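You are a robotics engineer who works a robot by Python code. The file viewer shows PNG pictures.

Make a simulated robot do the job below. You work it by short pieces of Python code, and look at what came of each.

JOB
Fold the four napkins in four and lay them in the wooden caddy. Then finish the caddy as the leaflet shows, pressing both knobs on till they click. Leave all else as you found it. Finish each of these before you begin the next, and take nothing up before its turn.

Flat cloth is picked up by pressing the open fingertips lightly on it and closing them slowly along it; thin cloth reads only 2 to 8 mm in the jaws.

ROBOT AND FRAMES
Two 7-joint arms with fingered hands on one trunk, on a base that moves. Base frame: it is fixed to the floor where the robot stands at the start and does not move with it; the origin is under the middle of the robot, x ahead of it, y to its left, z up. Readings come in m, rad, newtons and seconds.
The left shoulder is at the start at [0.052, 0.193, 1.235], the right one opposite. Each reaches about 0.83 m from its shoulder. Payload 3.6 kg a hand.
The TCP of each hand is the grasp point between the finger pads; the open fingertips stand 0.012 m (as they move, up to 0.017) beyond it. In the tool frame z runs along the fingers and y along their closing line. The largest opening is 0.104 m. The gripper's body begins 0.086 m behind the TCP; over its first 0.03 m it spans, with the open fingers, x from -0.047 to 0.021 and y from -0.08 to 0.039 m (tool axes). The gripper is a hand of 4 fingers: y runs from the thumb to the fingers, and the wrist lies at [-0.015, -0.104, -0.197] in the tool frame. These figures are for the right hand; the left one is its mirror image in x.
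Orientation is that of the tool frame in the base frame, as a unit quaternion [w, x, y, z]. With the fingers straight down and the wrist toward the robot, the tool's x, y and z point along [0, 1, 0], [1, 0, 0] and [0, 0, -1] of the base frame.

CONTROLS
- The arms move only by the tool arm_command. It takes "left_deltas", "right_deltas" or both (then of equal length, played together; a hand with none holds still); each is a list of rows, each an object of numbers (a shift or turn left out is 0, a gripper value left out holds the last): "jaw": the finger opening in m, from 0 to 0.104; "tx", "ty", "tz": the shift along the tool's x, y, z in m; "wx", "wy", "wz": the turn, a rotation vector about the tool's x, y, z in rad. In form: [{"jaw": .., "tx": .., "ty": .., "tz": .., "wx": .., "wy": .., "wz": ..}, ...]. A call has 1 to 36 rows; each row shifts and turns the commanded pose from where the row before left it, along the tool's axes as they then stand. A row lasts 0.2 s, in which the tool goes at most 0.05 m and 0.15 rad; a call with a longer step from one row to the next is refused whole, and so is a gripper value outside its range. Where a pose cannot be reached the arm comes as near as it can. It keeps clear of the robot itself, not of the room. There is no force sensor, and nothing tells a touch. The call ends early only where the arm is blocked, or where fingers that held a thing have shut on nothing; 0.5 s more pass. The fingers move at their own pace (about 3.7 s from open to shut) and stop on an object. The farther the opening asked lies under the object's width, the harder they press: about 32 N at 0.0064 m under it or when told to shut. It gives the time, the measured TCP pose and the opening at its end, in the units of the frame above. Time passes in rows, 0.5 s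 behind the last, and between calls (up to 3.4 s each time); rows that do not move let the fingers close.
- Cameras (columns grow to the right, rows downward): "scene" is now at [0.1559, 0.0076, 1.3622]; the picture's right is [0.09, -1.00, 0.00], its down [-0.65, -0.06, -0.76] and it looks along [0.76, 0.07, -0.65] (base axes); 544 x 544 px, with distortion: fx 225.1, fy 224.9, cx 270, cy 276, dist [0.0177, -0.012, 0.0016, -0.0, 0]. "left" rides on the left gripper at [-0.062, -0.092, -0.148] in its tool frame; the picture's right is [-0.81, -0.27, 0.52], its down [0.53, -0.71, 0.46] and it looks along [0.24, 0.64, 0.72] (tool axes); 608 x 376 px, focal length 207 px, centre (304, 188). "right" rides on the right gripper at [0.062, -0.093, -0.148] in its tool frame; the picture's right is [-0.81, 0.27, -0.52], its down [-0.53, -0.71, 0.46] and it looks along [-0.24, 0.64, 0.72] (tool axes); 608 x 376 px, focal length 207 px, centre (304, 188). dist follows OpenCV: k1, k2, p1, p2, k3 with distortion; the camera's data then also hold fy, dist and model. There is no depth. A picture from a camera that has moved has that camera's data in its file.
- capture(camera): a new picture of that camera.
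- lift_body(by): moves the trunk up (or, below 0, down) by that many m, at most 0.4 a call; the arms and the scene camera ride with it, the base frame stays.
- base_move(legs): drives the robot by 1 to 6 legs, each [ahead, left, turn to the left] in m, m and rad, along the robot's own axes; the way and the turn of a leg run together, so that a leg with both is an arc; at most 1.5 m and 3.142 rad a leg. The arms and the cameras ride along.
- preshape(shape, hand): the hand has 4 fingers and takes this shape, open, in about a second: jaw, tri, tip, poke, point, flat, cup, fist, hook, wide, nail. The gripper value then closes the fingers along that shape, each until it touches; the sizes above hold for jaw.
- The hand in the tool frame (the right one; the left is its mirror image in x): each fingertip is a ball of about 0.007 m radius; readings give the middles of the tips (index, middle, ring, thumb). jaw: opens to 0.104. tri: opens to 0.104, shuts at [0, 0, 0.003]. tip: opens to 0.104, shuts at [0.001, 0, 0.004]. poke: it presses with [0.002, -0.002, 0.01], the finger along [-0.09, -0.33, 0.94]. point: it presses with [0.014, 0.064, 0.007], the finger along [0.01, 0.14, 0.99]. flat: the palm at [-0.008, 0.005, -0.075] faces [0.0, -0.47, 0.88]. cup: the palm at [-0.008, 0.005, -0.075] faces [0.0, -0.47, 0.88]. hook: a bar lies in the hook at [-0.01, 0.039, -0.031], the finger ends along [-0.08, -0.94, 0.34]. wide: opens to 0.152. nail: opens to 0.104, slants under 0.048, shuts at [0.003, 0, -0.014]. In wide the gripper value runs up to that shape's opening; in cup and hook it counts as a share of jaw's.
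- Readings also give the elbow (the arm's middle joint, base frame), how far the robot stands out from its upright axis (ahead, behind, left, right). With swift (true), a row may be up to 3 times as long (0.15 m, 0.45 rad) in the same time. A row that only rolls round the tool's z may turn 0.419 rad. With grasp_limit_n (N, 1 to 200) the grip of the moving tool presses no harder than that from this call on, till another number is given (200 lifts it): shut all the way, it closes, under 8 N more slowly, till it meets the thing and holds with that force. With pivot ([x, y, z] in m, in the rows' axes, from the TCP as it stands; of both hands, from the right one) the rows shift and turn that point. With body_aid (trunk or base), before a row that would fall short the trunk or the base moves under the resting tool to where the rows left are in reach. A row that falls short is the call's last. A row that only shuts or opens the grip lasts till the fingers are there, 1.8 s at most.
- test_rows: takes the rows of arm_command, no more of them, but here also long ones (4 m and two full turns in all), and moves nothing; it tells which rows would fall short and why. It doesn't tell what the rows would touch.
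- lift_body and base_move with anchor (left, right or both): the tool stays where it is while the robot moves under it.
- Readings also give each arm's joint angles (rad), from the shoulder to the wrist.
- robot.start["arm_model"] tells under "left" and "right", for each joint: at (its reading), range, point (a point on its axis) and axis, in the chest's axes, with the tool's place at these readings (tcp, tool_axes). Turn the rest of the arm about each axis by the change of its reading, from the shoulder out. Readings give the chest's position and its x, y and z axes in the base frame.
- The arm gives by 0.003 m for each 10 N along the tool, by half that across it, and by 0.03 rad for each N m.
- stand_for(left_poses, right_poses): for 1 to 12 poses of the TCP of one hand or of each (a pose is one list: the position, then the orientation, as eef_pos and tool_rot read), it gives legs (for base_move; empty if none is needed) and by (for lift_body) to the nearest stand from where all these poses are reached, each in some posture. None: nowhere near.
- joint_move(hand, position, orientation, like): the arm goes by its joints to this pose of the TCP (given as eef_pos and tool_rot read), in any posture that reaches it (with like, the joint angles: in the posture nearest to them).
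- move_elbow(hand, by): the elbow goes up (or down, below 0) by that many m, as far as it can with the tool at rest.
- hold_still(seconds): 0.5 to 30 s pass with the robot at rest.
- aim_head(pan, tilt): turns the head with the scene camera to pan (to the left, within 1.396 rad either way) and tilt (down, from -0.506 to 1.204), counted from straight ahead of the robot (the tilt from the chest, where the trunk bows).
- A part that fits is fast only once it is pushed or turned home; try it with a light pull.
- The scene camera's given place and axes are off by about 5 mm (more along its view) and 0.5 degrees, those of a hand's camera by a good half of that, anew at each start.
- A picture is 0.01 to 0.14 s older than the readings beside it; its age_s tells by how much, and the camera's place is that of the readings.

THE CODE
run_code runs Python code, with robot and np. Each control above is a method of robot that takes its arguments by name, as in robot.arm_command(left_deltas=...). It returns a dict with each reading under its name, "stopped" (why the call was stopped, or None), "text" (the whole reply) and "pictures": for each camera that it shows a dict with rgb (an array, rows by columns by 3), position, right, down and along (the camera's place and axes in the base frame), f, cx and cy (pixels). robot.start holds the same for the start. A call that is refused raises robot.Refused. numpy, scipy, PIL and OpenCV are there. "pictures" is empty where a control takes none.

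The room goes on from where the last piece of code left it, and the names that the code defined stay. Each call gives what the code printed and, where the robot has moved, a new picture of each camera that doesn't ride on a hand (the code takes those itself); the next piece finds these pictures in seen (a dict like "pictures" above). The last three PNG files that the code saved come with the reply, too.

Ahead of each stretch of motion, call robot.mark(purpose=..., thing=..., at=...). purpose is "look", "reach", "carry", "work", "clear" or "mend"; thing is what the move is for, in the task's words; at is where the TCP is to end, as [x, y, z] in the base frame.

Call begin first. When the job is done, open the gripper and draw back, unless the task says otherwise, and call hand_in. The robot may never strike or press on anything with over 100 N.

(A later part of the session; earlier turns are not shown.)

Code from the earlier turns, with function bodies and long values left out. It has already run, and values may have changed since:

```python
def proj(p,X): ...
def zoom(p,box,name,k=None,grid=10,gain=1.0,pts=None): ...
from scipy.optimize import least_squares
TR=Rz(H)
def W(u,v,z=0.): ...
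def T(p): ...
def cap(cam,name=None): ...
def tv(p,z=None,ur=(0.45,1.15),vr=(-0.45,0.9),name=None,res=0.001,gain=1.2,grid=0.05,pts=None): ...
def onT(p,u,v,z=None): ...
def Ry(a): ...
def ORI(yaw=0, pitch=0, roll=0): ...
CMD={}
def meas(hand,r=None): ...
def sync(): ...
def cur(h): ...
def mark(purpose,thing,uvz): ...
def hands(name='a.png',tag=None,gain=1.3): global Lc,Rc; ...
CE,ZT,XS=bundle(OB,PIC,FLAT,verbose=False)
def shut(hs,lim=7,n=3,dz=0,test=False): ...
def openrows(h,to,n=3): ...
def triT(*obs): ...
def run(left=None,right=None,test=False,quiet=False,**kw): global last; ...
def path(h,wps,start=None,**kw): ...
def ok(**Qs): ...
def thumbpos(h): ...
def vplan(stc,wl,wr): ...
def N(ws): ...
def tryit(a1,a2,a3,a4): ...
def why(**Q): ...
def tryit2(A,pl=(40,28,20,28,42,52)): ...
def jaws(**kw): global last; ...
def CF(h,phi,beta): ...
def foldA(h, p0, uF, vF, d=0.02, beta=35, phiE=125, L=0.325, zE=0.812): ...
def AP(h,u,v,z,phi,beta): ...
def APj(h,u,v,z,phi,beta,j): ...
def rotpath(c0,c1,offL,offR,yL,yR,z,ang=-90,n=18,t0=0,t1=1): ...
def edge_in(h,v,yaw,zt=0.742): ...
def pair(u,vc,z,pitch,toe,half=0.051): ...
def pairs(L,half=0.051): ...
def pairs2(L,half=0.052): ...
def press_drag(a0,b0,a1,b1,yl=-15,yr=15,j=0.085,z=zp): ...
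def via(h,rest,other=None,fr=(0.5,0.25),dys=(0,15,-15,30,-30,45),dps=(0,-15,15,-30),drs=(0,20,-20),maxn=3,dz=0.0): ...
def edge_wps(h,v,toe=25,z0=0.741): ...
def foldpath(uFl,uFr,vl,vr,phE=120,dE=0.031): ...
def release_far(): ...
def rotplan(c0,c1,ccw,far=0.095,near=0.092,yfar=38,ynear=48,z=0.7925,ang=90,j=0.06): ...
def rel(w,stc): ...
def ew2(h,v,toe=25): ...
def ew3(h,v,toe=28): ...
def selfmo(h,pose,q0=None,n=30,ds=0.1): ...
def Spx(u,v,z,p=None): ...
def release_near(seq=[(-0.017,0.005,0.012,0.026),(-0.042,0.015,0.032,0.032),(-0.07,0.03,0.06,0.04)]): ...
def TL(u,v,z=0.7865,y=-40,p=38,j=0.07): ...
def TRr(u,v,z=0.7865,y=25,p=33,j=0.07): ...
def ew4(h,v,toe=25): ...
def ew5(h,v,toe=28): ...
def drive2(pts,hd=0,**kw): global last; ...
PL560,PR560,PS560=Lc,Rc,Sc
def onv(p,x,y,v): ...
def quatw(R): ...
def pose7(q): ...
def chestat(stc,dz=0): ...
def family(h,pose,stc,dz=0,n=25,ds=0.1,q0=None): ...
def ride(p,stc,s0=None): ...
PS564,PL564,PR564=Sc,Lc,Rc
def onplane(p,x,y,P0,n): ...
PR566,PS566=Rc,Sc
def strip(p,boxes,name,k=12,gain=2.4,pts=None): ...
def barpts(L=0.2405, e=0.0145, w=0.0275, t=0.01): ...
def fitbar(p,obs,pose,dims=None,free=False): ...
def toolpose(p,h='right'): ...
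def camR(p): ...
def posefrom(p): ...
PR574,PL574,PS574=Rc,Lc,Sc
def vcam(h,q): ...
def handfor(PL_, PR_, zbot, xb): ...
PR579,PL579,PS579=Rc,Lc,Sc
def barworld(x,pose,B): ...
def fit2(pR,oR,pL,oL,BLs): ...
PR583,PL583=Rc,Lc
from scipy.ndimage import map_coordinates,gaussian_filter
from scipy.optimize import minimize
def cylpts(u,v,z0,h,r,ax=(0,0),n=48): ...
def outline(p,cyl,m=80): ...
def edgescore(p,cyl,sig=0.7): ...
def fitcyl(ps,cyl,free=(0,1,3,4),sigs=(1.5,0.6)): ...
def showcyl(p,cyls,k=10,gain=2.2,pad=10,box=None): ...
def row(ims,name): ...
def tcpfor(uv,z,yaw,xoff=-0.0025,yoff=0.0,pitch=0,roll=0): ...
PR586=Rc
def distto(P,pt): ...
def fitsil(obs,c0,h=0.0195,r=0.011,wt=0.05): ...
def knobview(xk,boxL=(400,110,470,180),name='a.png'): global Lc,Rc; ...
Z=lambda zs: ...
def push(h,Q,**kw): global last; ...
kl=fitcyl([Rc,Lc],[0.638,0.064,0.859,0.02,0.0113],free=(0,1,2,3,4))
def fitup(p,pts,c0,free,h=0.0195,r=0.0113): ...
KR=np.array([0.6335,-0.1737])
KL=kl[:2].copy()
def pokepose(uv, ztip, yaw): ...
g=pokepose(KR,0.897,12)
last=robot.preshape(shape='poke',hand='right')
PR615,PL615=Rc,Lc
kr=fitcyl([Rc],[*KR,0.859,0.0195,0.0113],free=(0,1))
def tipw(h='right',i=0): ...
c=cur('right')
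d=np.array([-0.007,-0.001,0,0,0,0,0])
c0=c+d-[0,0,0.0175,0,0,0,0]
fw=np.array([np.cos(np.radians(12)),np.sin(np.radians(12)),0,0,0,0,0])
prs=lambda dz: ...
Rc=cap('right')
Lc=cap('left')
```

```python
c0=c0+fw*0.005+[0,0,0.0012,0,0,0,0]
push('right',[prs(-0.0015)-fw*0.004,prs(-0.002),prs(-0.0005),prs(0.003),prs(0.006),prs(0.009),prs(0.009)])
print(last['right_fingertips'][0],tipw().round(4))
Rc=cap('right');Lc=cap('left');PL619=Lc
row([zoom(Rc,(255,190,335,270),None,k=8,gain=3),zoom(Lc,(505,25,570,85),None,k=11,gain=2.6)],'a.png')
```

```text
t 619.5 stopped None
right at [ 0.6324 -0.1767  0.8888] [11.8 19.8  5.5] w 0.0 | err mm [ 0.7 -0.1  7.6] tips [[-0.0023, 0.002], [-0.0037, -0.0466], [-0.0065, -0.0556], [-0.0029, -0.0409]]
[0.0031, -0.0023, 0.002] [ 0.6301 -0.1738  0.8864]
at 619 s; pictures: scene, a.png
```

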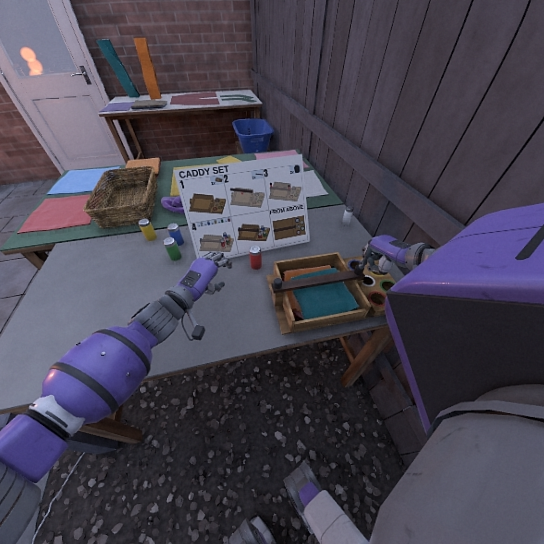

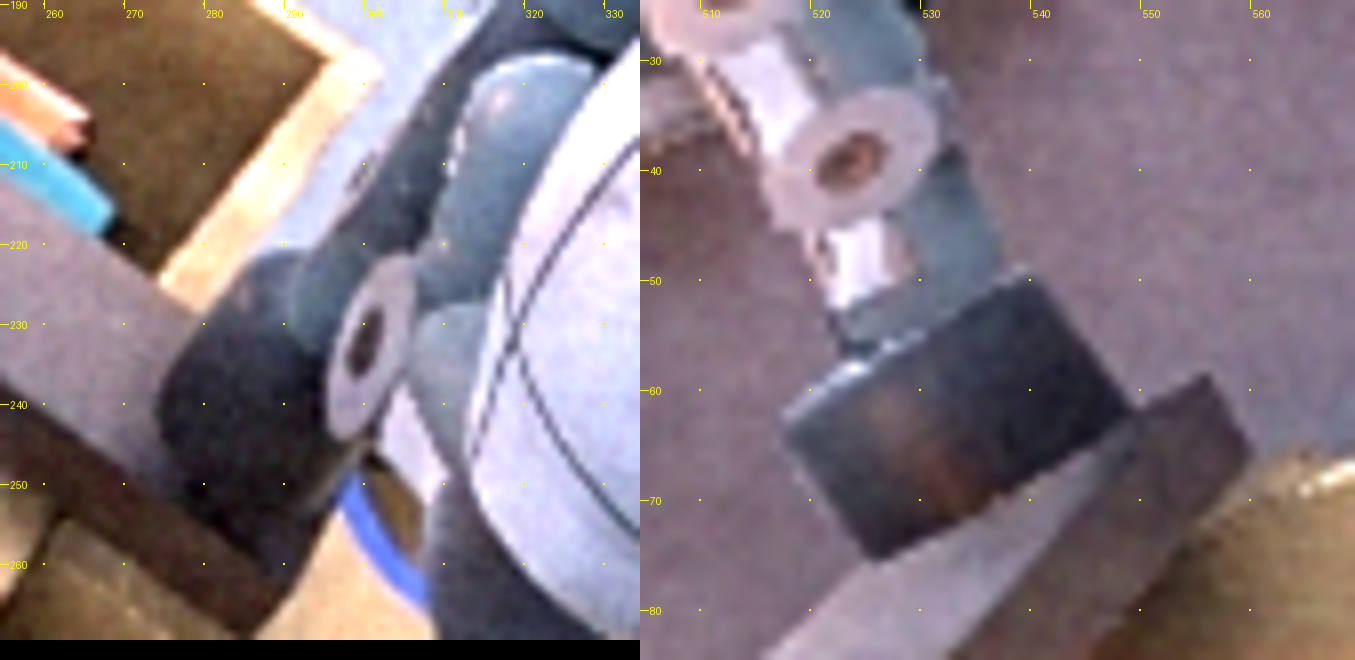

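```python
c=cur('right')
push('right',[c-[0,0,d,0,0,0,0]-fw*b for d,b in((0.002,0.0007),(0.004,0.0012),(0.006,0.0015),(0.006,0.0015))])
print(last['right_fingertips'][0],tipw().round(4))
Rc=cap('right');Lc=cap('left');PL620=Lc
row([zoom(Rc,(255,190,335,270),None,k=8,gain=3),zoom(Lc,(505,25,570,85),None,k=11,gain=2.6)],'a.png')
```

```text
t 620.5 stopped None
right at [ 0.6304 -0.1768  0.8887] [11.8 20.3  5.5] w 0.0 | err mm [ 0.2  0.1 13.5] tips [[-0.0003, 0.0037], [-0.0037, -0.0466], [-0.0065, -0.0556], [-0.0029, -0.0409]]
[0.0019, -0.0003, 0.0037] [ 0.6308 -0.1744  0.8853]
at 621 s; pictures: scene, a.png
```

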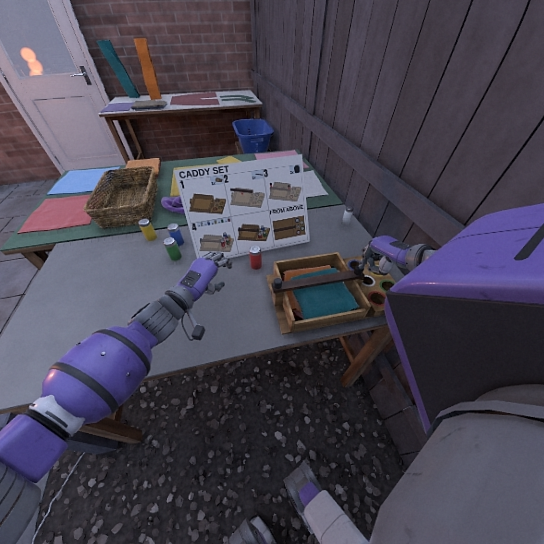

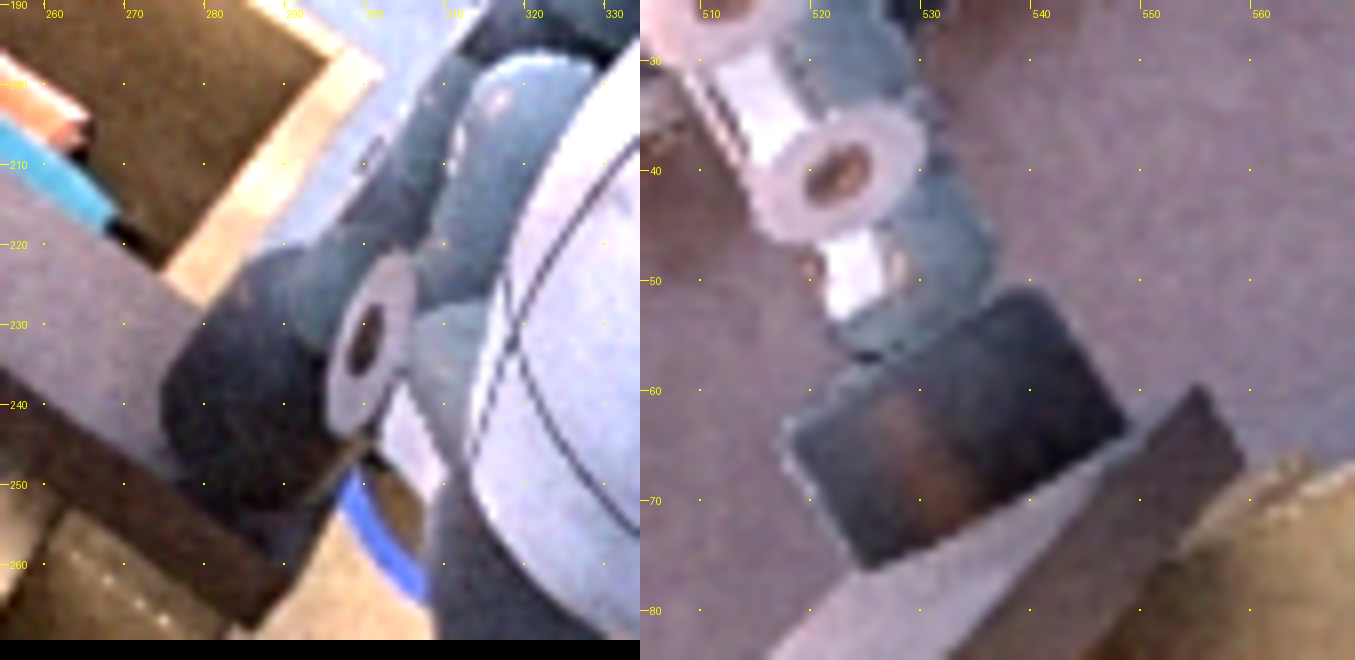

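```python
c=cur('right')
def pokepose(uv,zc,yaw,tip=(0.0023,0.001,0.0035)):
    # finger upright; middle of the fingertip ball over uv at height zc
    d=TR.T@ORI(yaw,19.3,5.5)@np.array(tip);return [uv[0]-d[0],uv[1]-d[1],zc-d[2],yaw,19.3,5.5]
mark('reach','left knob',pokepose(KL,0.887,22))
g=pokepose(KL,0.897,22);print(np.round(g,4))
Q0=np.array([c+[0,0,d,0,0,0,0] for d in(0.006,0.014,0.026)])
Q=np.vstack([Q0,path('right',[[0.628,-0.14,0.917,13,19.3,5.5,None],[0.635,0.02,0.917,20,19.3,5.5,None],g+[None]],start=Q0[-1])])
run(right=Q)
print(T(last['right_elbow']).round(3),tipw().round(4),last['right_fingertips'][0])
Rc=cap('right');Lc=cap('left');PL624,PR624=Lc,Rc
k=fitcyl([Rc,Lc],[*KL,0.859,0.0195,0.0113],free=(0,1));print(k)
row([zoom(Rc,(255,190,335,270),None,k=8,gain=3),zoom(Lc,(405,90,480,175),None,k=8,gain=2.6)],'a.png')
row([zoom(p,(510,40,570,85),None,k=11,gain=2.6) for p in(PL615,Lc)],'b.png')
```

```text
[ 0.6395  0.0619  0.8997 22.     19.3     5.5   ]
t 623.3
right at [0.6391 0.0624 0.8997] [22.1 19.3  5.3] w 0.0 | err mm [-0.4  0.5 -0. ] tips [[0.0009, 0.0039], [-0.0037, -0.0466], [-0.0065, -0.0556], [-0.0029, -0.0409]]
[ 0.26  -0.17   0.968] [0.6396 0.0667 0.8966] [0.0034, 0.0009, 0.0039]
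[0.6399 0.0657 0.859  0.0195 0.0113]
at 623 s; pictures: scene, a.png, b.png
```

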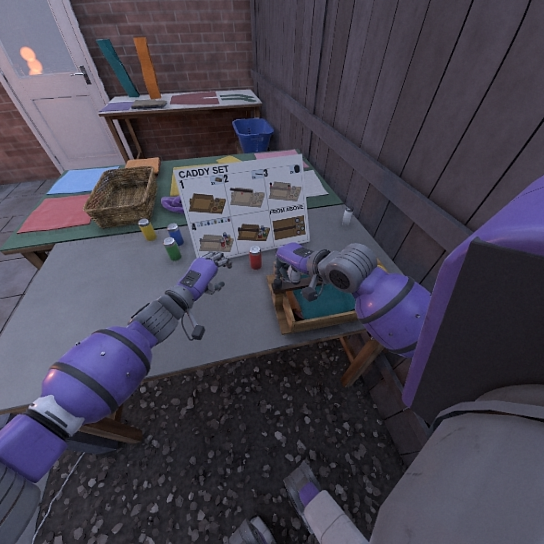

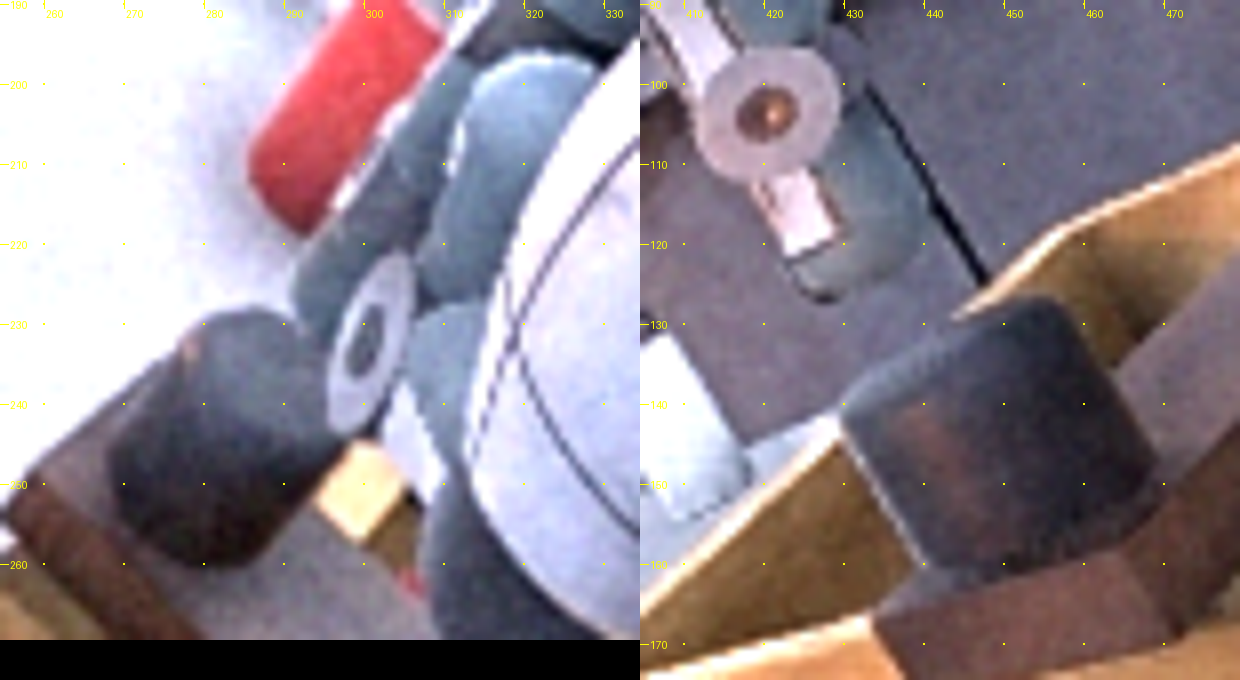

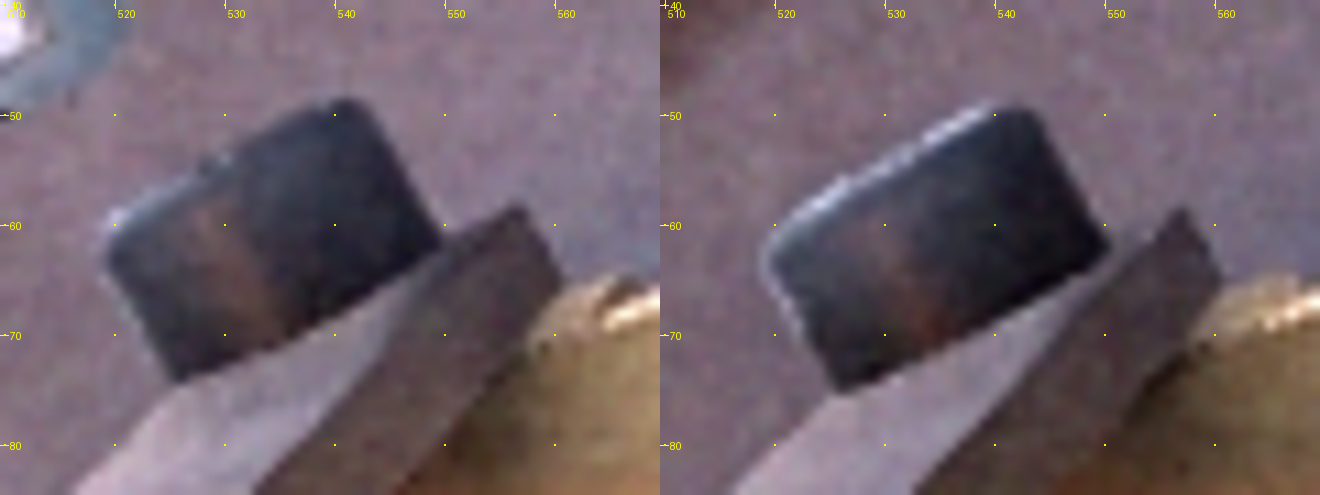

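```python
c=cur('right')+[-0.001,-0.0012,0,0,0,0,0];c0=c-[0,0,0.009,0,0,0,0]
mark('work','left knob',c0[:3])
push('right',[c0-[0,0,d,0,0,0,0] for d in(-0.004,-0.001,0.002,0.005,0.008,0.011,0.014,0.0155,0.0155)])
print(last['right_fingertips'][0],tipw().round(4))
Rc=cap('right');Lc=cap('left');PL626=Lc
row([zoom(p,(415,105,480,180),None,k=10,gain=2.6) for p in(PL624,Lc)],'a.png')
```

```text
t 625.1 stopped None
right at [0.6383 0.0612 0.8882] [22.2 20.6  5.4] w 0.0 | err mm [-0.3  0.5 13. ] tips [[-0.0005, 0.0028], [-0.0037, -0.0466], [-0.0065, -0.0556], [-0.0029, -0.0409]]
[0.0016, -0.0005, 0.0028] [0.638  0.0631 0.8856]
at 625 s; pictures: scene, a.png
```

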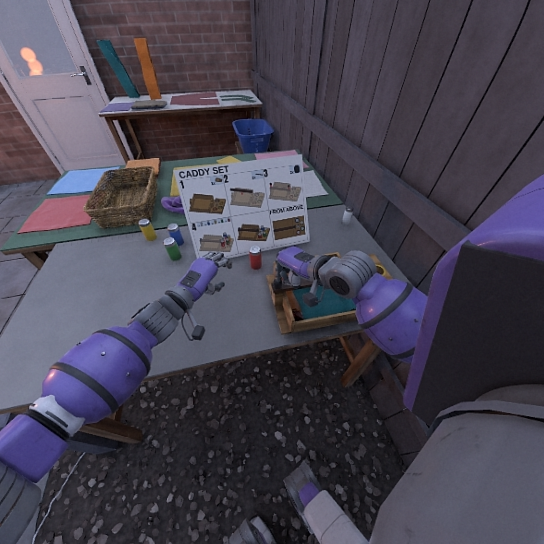

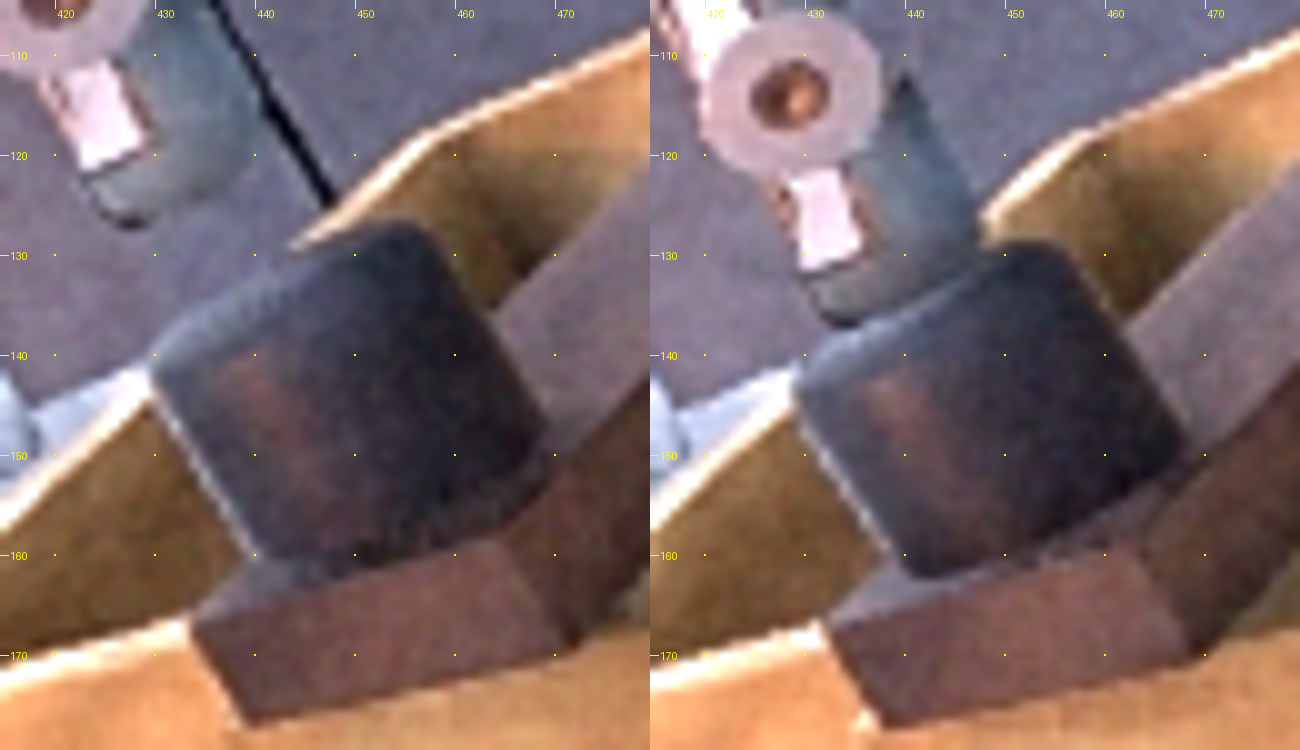

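```python
c=cur('right');KL=np.array([0.6402,0.0657])
g=tcpfor(KL,0.905,25,xoff=-0.003)
mark('reach','left knob',tcpfor(KL,0.875,25,xoff=-0.003))
Q0=np.array([c+[0,0,d,0,0,0,0] for d in(0.007,0.016,0.025)])
run(right=np.vstack([Q0,path('right',[g+[None]],start=Q0[-1])]),quiet=True)
J=CMD['right'][:2]
last=robot.preshape(shape='jaw',hand='right');sync()
print(last['right_width'],cur('right'))
Rc=cap('right');Lc=cap('left');PL628=Lc
k=fitcyl([Rc],[*KL,0.859,0.019,0.0113],free=(0,1));print(k,fitcyl([Rc,Lc],[*KL,0.859,0.019,0.0113],free=(0,1)))
row([zoom(p,(415,105,480,180),None,k=10,gain=2.6) for p in(PL624,Lc)],'a.png')
```

```text
0.0965 [ 0.63766614  0.06854065  0.9043     25.08242061  0.41024908 -0.04904738
  0.0965    ]
[0.6387 0.0653 0.859  0.019  0.0113] [0.6392 0.0661 0.859  0.019  0.0113]
at 629 s; pictures: scene, a.png
```

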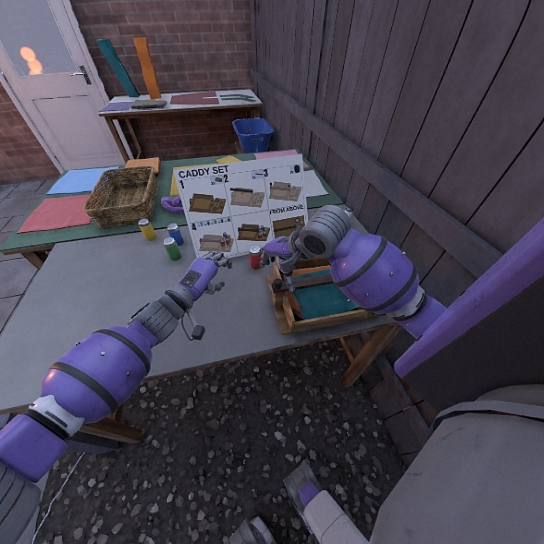

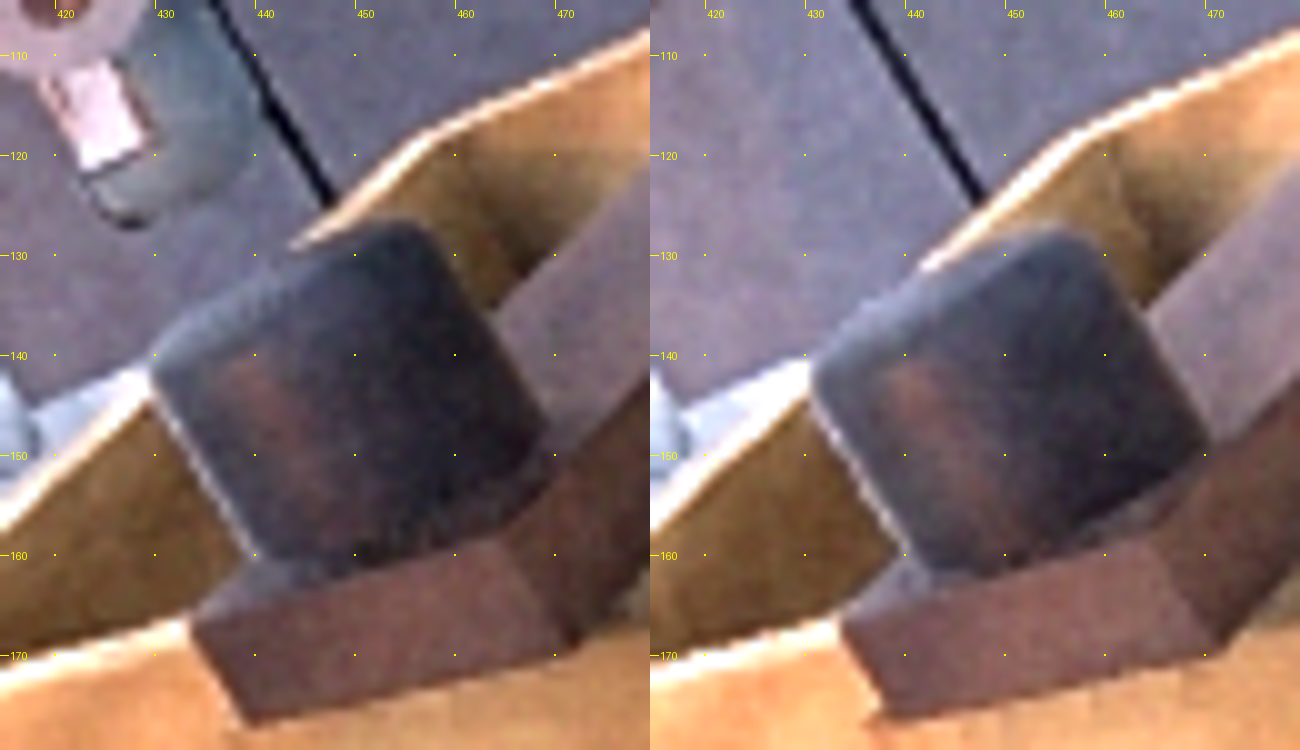

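```python
KL=np.array([0.6394,0.0659]);g=tcpfor(KL,0.876,25,xoff=-0.003)
Q=np.array([g[:2]+[z]+g[3:]+[0.034] for z in(0.902,0.899,0.896,0.893,0.889,0.885,0.881,0.878,0.876)])
run(right=Q,quiet=True)
shut(['right'],lim=8,n=2)
La=cap('left')
mark('work','left knob',np.array(g[:3])+[0,0,0.003])
c=cur('right')
run(right=np.array([c+[0,0,d,0,0,0,0] for d in(0.0015,0.0032)]))
Lb=cap('left')
row([zoom(p,(415,105,480,180),None,k=10,gain=2.6) for p in(La,Lb)],'a.png')
```

```text
t 632.2
right at [0.6383 0.0688 0.8765] [25.1 -0.3 -0.2] w 0.0133 | err mm [0.2 0.2 0.5] tips [[0.0132, 0.0049], [0.0137, 0.0045], [0.0067, 0.0016], [-0.0183, 0.0032]]
t 633.1
right at [0.6384 0.0686 0.8774] [25.1 -0.5 -0.1] w 0.013 | err mm [ 0.3 -0.  -1.8] tips [[0.0127, 0.0036], [0.0146, 0.0034], [0.0067, 0.0016], [-0.0183, 0.0032]]
at 633 s; pictures: scene, a.png
```

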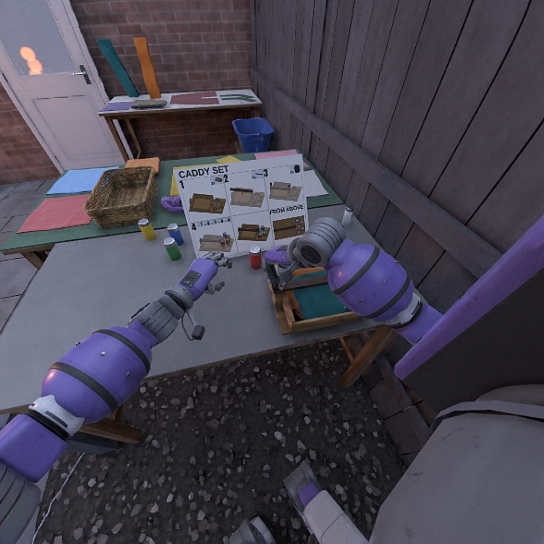

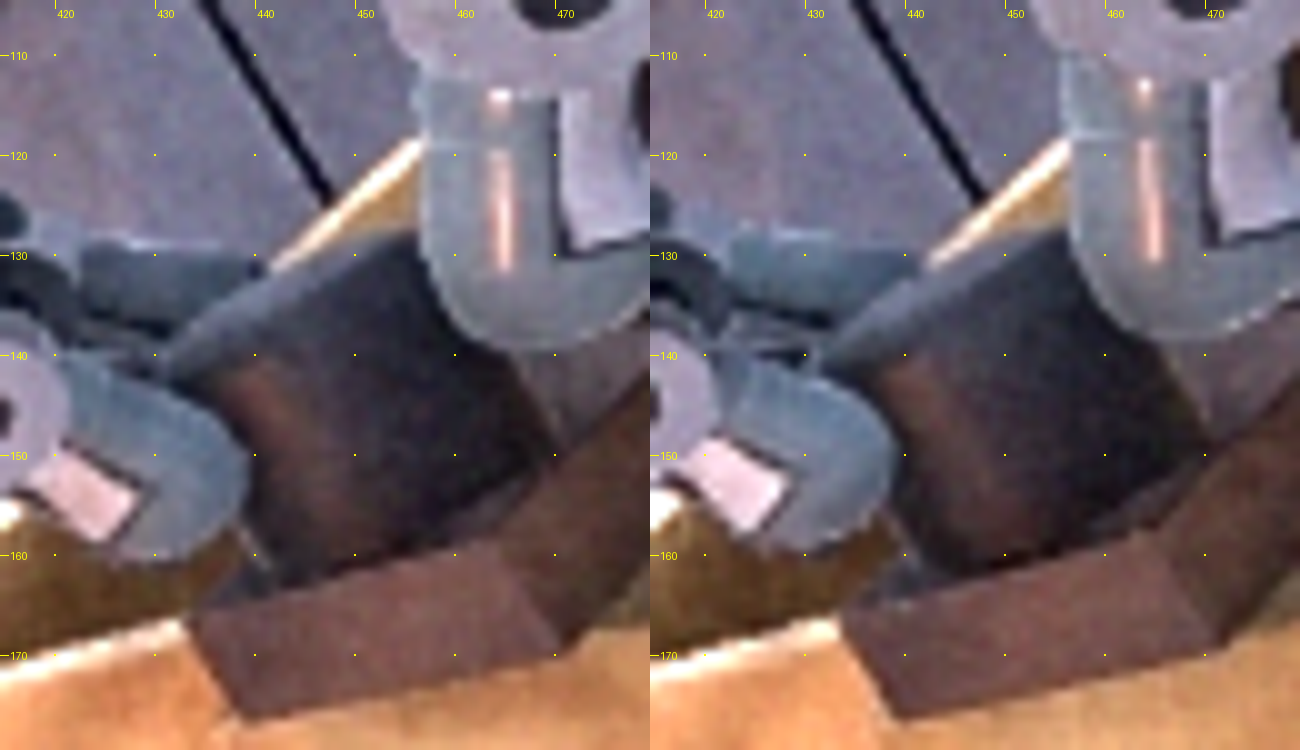

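```python
c=cur('right');c[2]-=0.003;c[6]=0.036
mark('clear','left knob',c[:3]+np.array([0,0,0.03]))
run(right=np.array([c,c]),quiet=True)
KR=np.array([0.6338,-0.1737]);g=tcpfor(KR,0.90,12,xoff=-0.003)
mark('reach','right knob',tcpfor(KR,0.876,12,xoff=-0.003))
Q0=np.array([c+[0,0,0.012,0,0,0,0]])
run(right=np.vstack([Q0,path('right',[[c[0],c[1]-0.012,0.905,24,0,0,0.036],[0.635,-0.14,0.908,14,0,0,0.036],g+[0.036]],start=Q0[-1])]))
print(T(last['right_elbow']).round(3))
Rc=cap('right');Lc=cap('left');PR636=Rc
k=fitcyl([Rc],[*KR,0.859,0.019,0.0113],free=(0,1));print(k)
row([showcyl(Rc,[k],k=9,pad=25),zoom(Lc,(500,20,570,85),None,k=9,gain=2.6)],'a.png')
```

```text
t 636.5
right at [ 0.6337 -0.1706  0.9015] [11.9 -0.4  0.2] w 0.0364 | err mm [0.6 0.1 1.5] tips [[0.0251, 0.0039], [0.0254, 0.0041], [0.0254, 0.0011], [-0.026, 0.0036]]
[ 0.259 -0.233  1.019]
[ 0.6336 -0.174   0.859   0.019   0.0113]
at 636 s; pictures: scene, a.png
```

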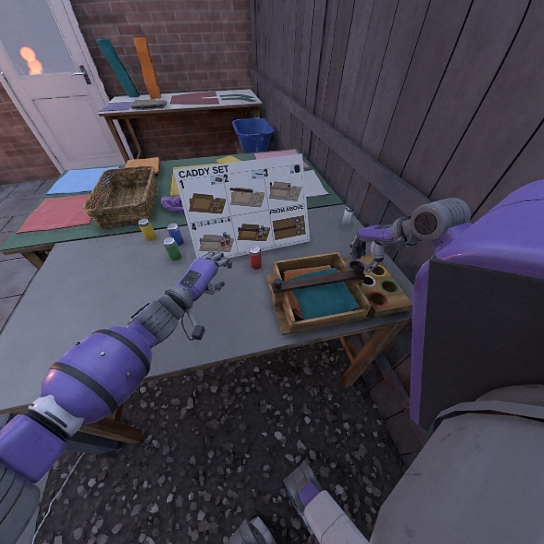

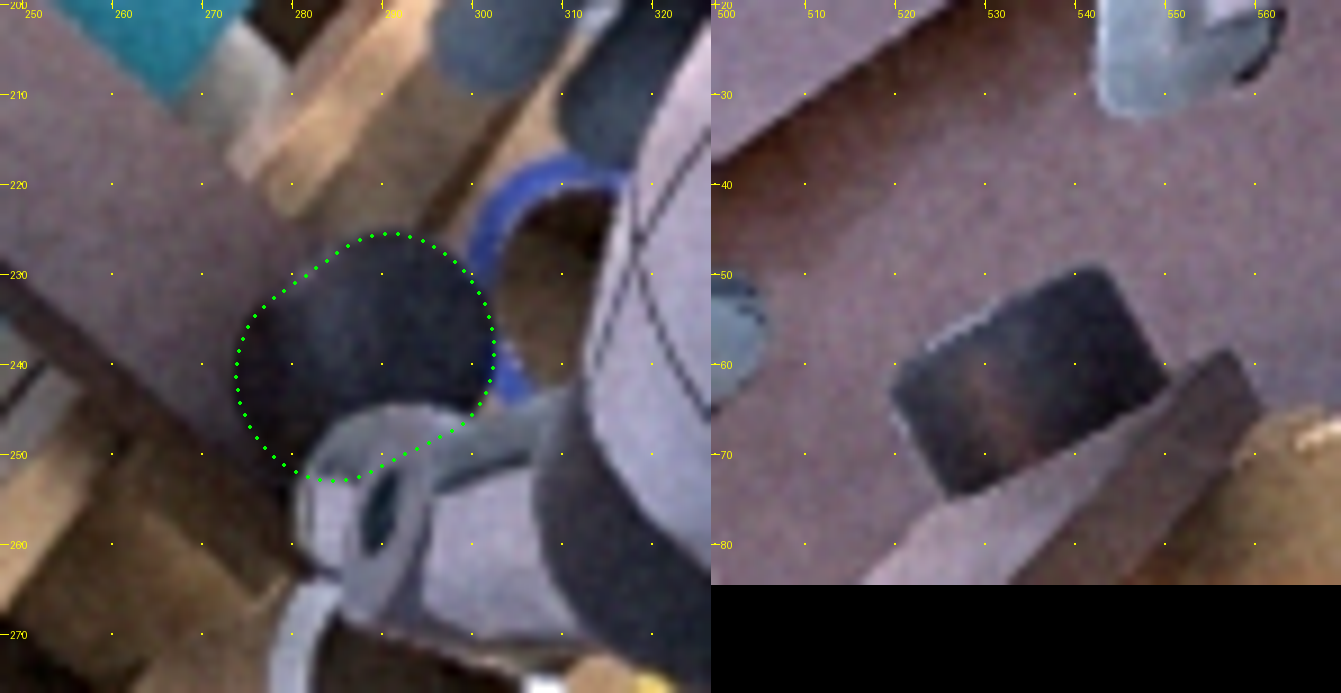

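```python
g=tcpfor(KR,0.876,12,xoff=-0.003)
run(right=np.array([g[:2]+[z]+g[3:]+[0.036] for z in(0.889,0.880,0.876)]),quiet=True)
shut(['right'],lim=8,n=2)
La=cap('left')
mark('work','right knob',np.array(g[:3])+[0,0,0.003])
c=cur('right')
run(right=np.array([c+[0,0,d,0,0,0,0] for d in(0.0015,0.0032)]))
Lb=cap('left')
row([zoom(p,(505,30,570,85),None,k=10,gain=2.6) for p in(La,Lb)],'a.png')
```

```text
t 639.4
right at [ 0.6336 -0.1706  0.8773] [11.9 -0.4  0.2] w 0.0148 | err mm [0.4 0.2 1.3] tips [[0.0131, 0.0036], [0.0154, 0.0042], [0.0081, 0.0007], [-0.0174, 0.0025]]
t 640.0
right at [ 0.6334 -0.1706  0.8782] [11.9 -0.5  0.2] w 0.0148 | err mm [ 0.2  0.2 -1. ] tips [[0.0131, 0.0036], [0.015, 0.0045], [0.0081, 0.0007], [-0.0173, 0.0039]]
at 640 s; pictures: scene, a.png
```

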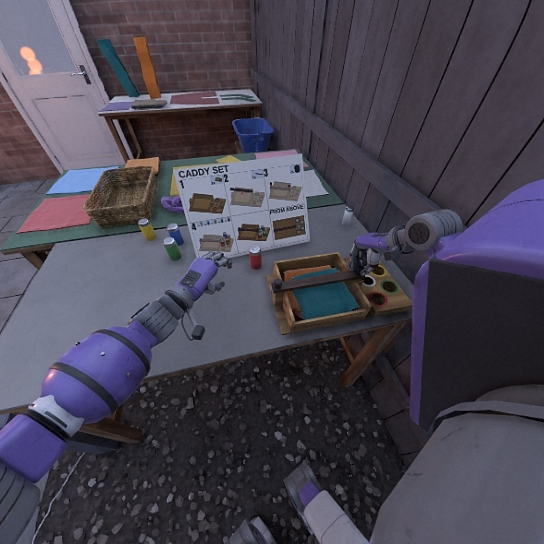

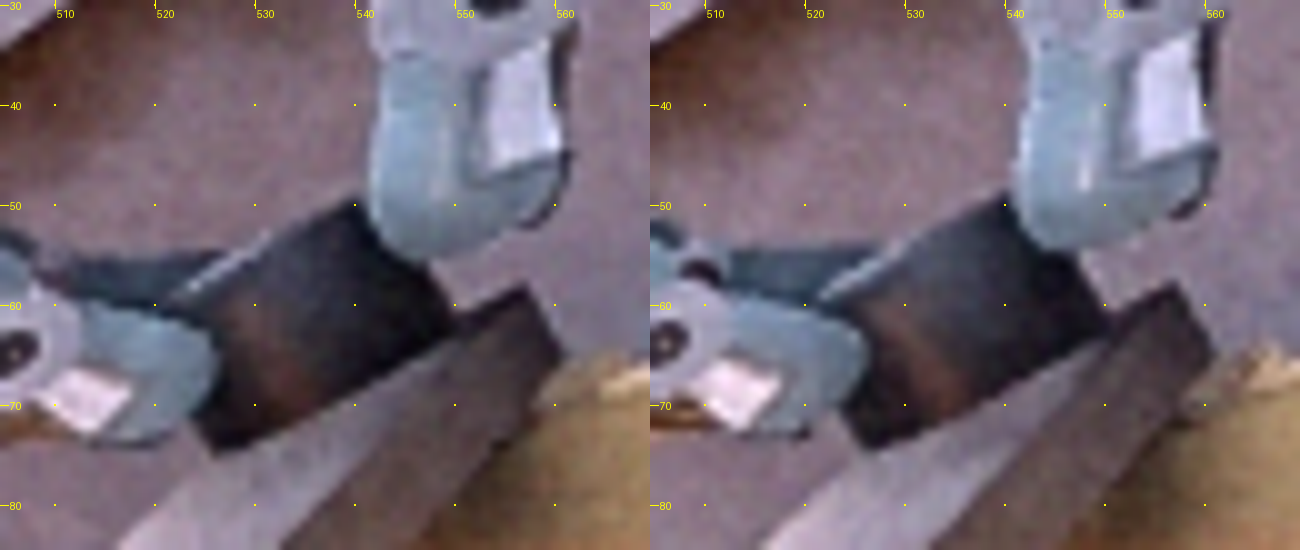

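```python
Rc=cap('right');Lc=cap('left');Sc=cap('scene');PR640,PL640,PS640=Rc,Lc,Sc
def circ(p,u,v,z,r,n=60):
    a=np.linspace(0,2*np.pi,n,endpoint=False);return np.array(proj(p,np.c_[u+r*np.cos(a),v+r*np.sin(a),z+0*a]@TR.T+W(0,0,0)))
def ringscore(p,u,v,z,r,sig,w=0.0005):
    k='_g%s'%sig
    if k not in p: p[k]=np.stack([gaussian_filter(np.sqrt(p['rgb'][...,i].astype(float)),sig) for i in range(3)])
    f=lambda X:np.array([map_coordinates(g,[X[:,1],X[:,0]],order=1,mode='nearest') for g in p[k]])
    return np.mean(np.linalg.norm(f(circ(p,u,v,z,r+w))-f(circ(p,u,v,z,r-w)),axis=0)**0.7)
def fitring(ps,c,free=(0,1,3),rw=0.005,sigs=(1.5,0.6)):
    c=np.array(c,float);free=list(free)
    for sg in sigs:
        def f(x):
            y=c.copy();y[free]+=x*0.001;return -sum(ringscore(p,*y,sg)+ringscore(p,*y[:3],y[3]+rw,sg) for p in ps)
        r=minimize(f,np.zeros(len(free)),method='Nelder-Mead',options=dict(initial_simplex=np.vstack([np.zeros(len(free)),np.eye(len(free))*sg]),xatol=0.03,fatol=1e-4));c[free]+=r.x*0.001
    return c.round(4)
print(triT((PR574,219.3,287.0),(PS579,363.7,280.5)),triT((PR574,147.5,265.5),(PS579,373.3,298.3)),triT((PR574,278.5,297.3),(PS564,503,436.5)))
tv(PR574,z=0.818,ur=(0.51,0.76),vr=(-0.33,-0.15),res=0.00022,name='a.png',gain=2.0,grid=0.02)
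hands('b.png',gain=1.8)
```

```text
(array([ 0.6359, -0.2121,  0.809 ]), [0.0015, 0.0015]) (array([ 0.5668, -0.2055,  0.8103]), [0.0023, 0.0023]) (array([ 0.7029, -0.2118,  0.81  ]), [0.0005, 0.0005])
at 640 s; pictures: a.png, b.png
```

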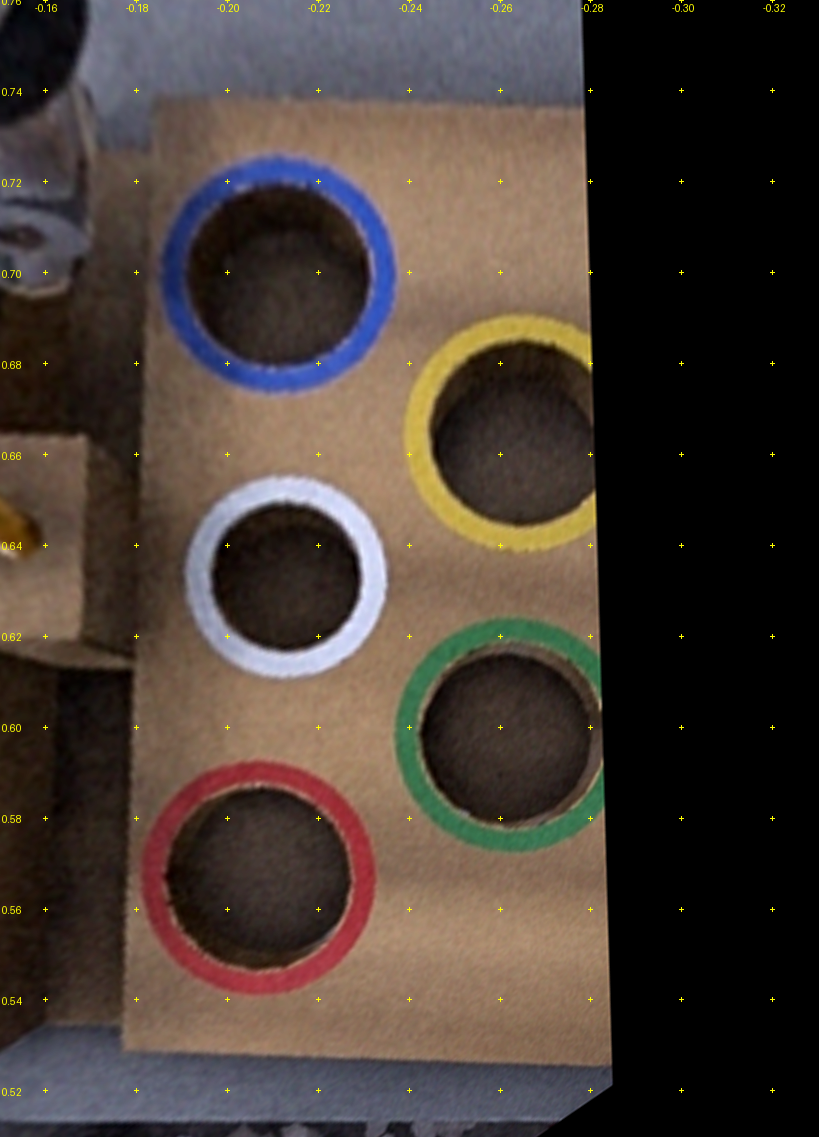

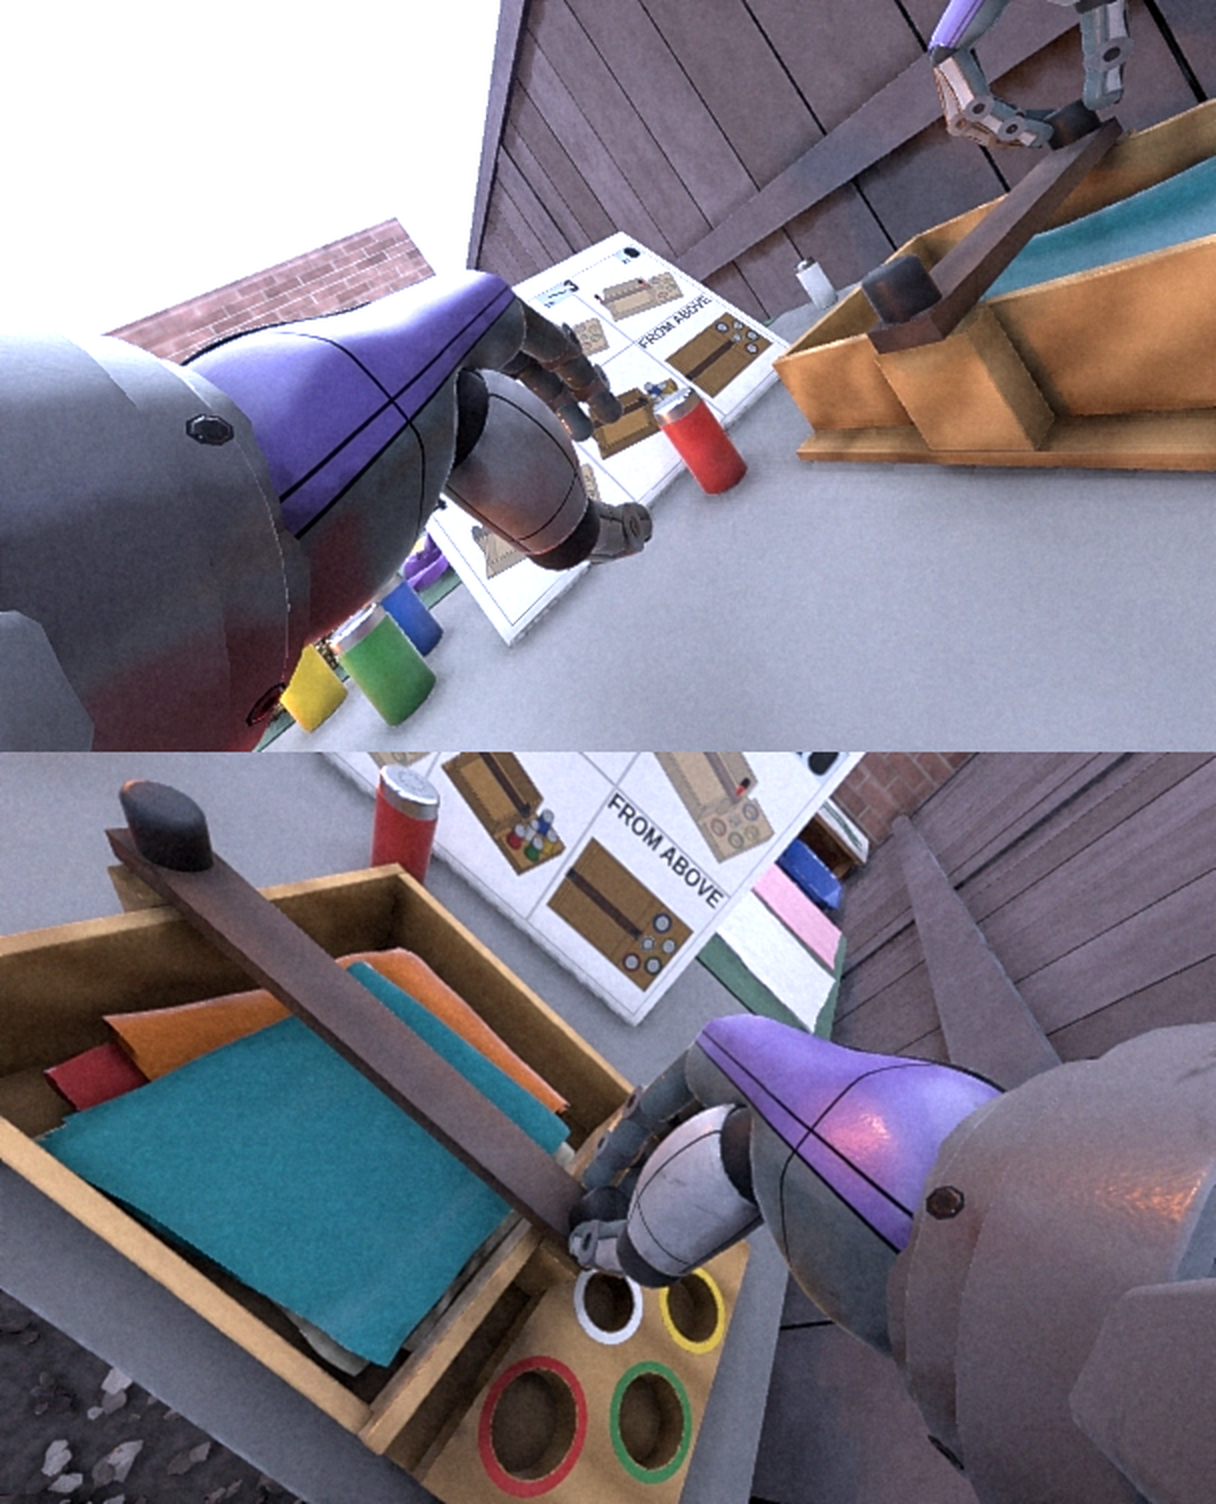

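```python
H0={'blue':(0.70,-0.2113,0.0205),'white':(0.633,-0.213,0.0165),'red':(0.567,-0.207,0.0205),'green':(0.5985,-0.2625,0.0205),'yellow':(0.665,-0.2645,0.0205)}
for z in(0.808,0.811,0.814,0.817):
    out=[]
    for n in('red','green','white'):
        o=onT(PR574,*proj(PR574,[W(*H0[n][:2],0.818)])[0],z)
        a=fitring([PR574],[o[0],o[1],z,H0[n][2]],rw=0.0055)
        b=fitring([PR583],a,rw=0.0055)
        out.append(((b-a)*1000)[[0,1,3]].round(1).tolist())
    print(z,a,out)
SH={}
for n,c0,ps in(('red',(0.807,0.099,ZT,0.07,0.018),[PR586,PR566,PL579,PS564]),('white',(0.965,-0.305,ZT,0.068,0.0145),[PL574,PS579,PS560,PL579]),
   ('green',(0.91,0.375,ZT,0.07,0.018),[PL564,PS564,PS579,PL579]),('blue',(0.99,0.365,ZT,0.07,0.018),[PS564,PS579,PS560]),('yellow',(1.045,0.475,ZT,0.07,0.018),[PS564,PS579,PS560])):
    SH[n]=fitcyl(ps,c0,sigs=(2.5,1.2,0.6));print(n,SH[n])
row([showcyl(PR586,[SH['red']],k=4),showcyl(PL574,[SH['white']],k=7),showcyl(PS560,[SH['white']],k=7),showcyl(PS564,[SH[n] for n in('green','blue','yellow')],k=6)],'a.png')
```

```text
0.808 [ 0.6349 -0.2115  0.808   0.0172] [[11.1, -4.7, -10.6], [0.6, -4.8, 1.7], [-3.7, -8.0, -4.9]]
0.811 [ 0.6344 -0.2119  0.811   0.017 ] [[10.2, -0.1, -10.6], [-0.1, -0.1, 1.6], [-4.6, -3.5, -5.0]]
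0.814 [ 0.6338 -0.2123  0.814   0.0168] [[9.4, 4.4, -10.5], [-0.8, 4.7, 1.5], [-5.4, 1.3, -4.9]]
0.817 [ 0.6333 -0.2127  0.817   0.0165] [[8.7, 9.0, -10.4], [1.8, 10.9, -2.2], [-7.5, 8.7, -4.9]]
red [0.805  0.0995 0.7827 0.0736 0.0186]
white [ 0.9668 -0.3132  0.7827  0.0625  0.0163]
green [0.9107 0.3724 0.7827 0.0758 0.0192]
blue [0.9928 0.3658 0.7827 0.0759 0.0183]
yellow [1.0496 0.4716 0.7827 0.0742 0.0195]
at 640 s; pictures: a.png
```

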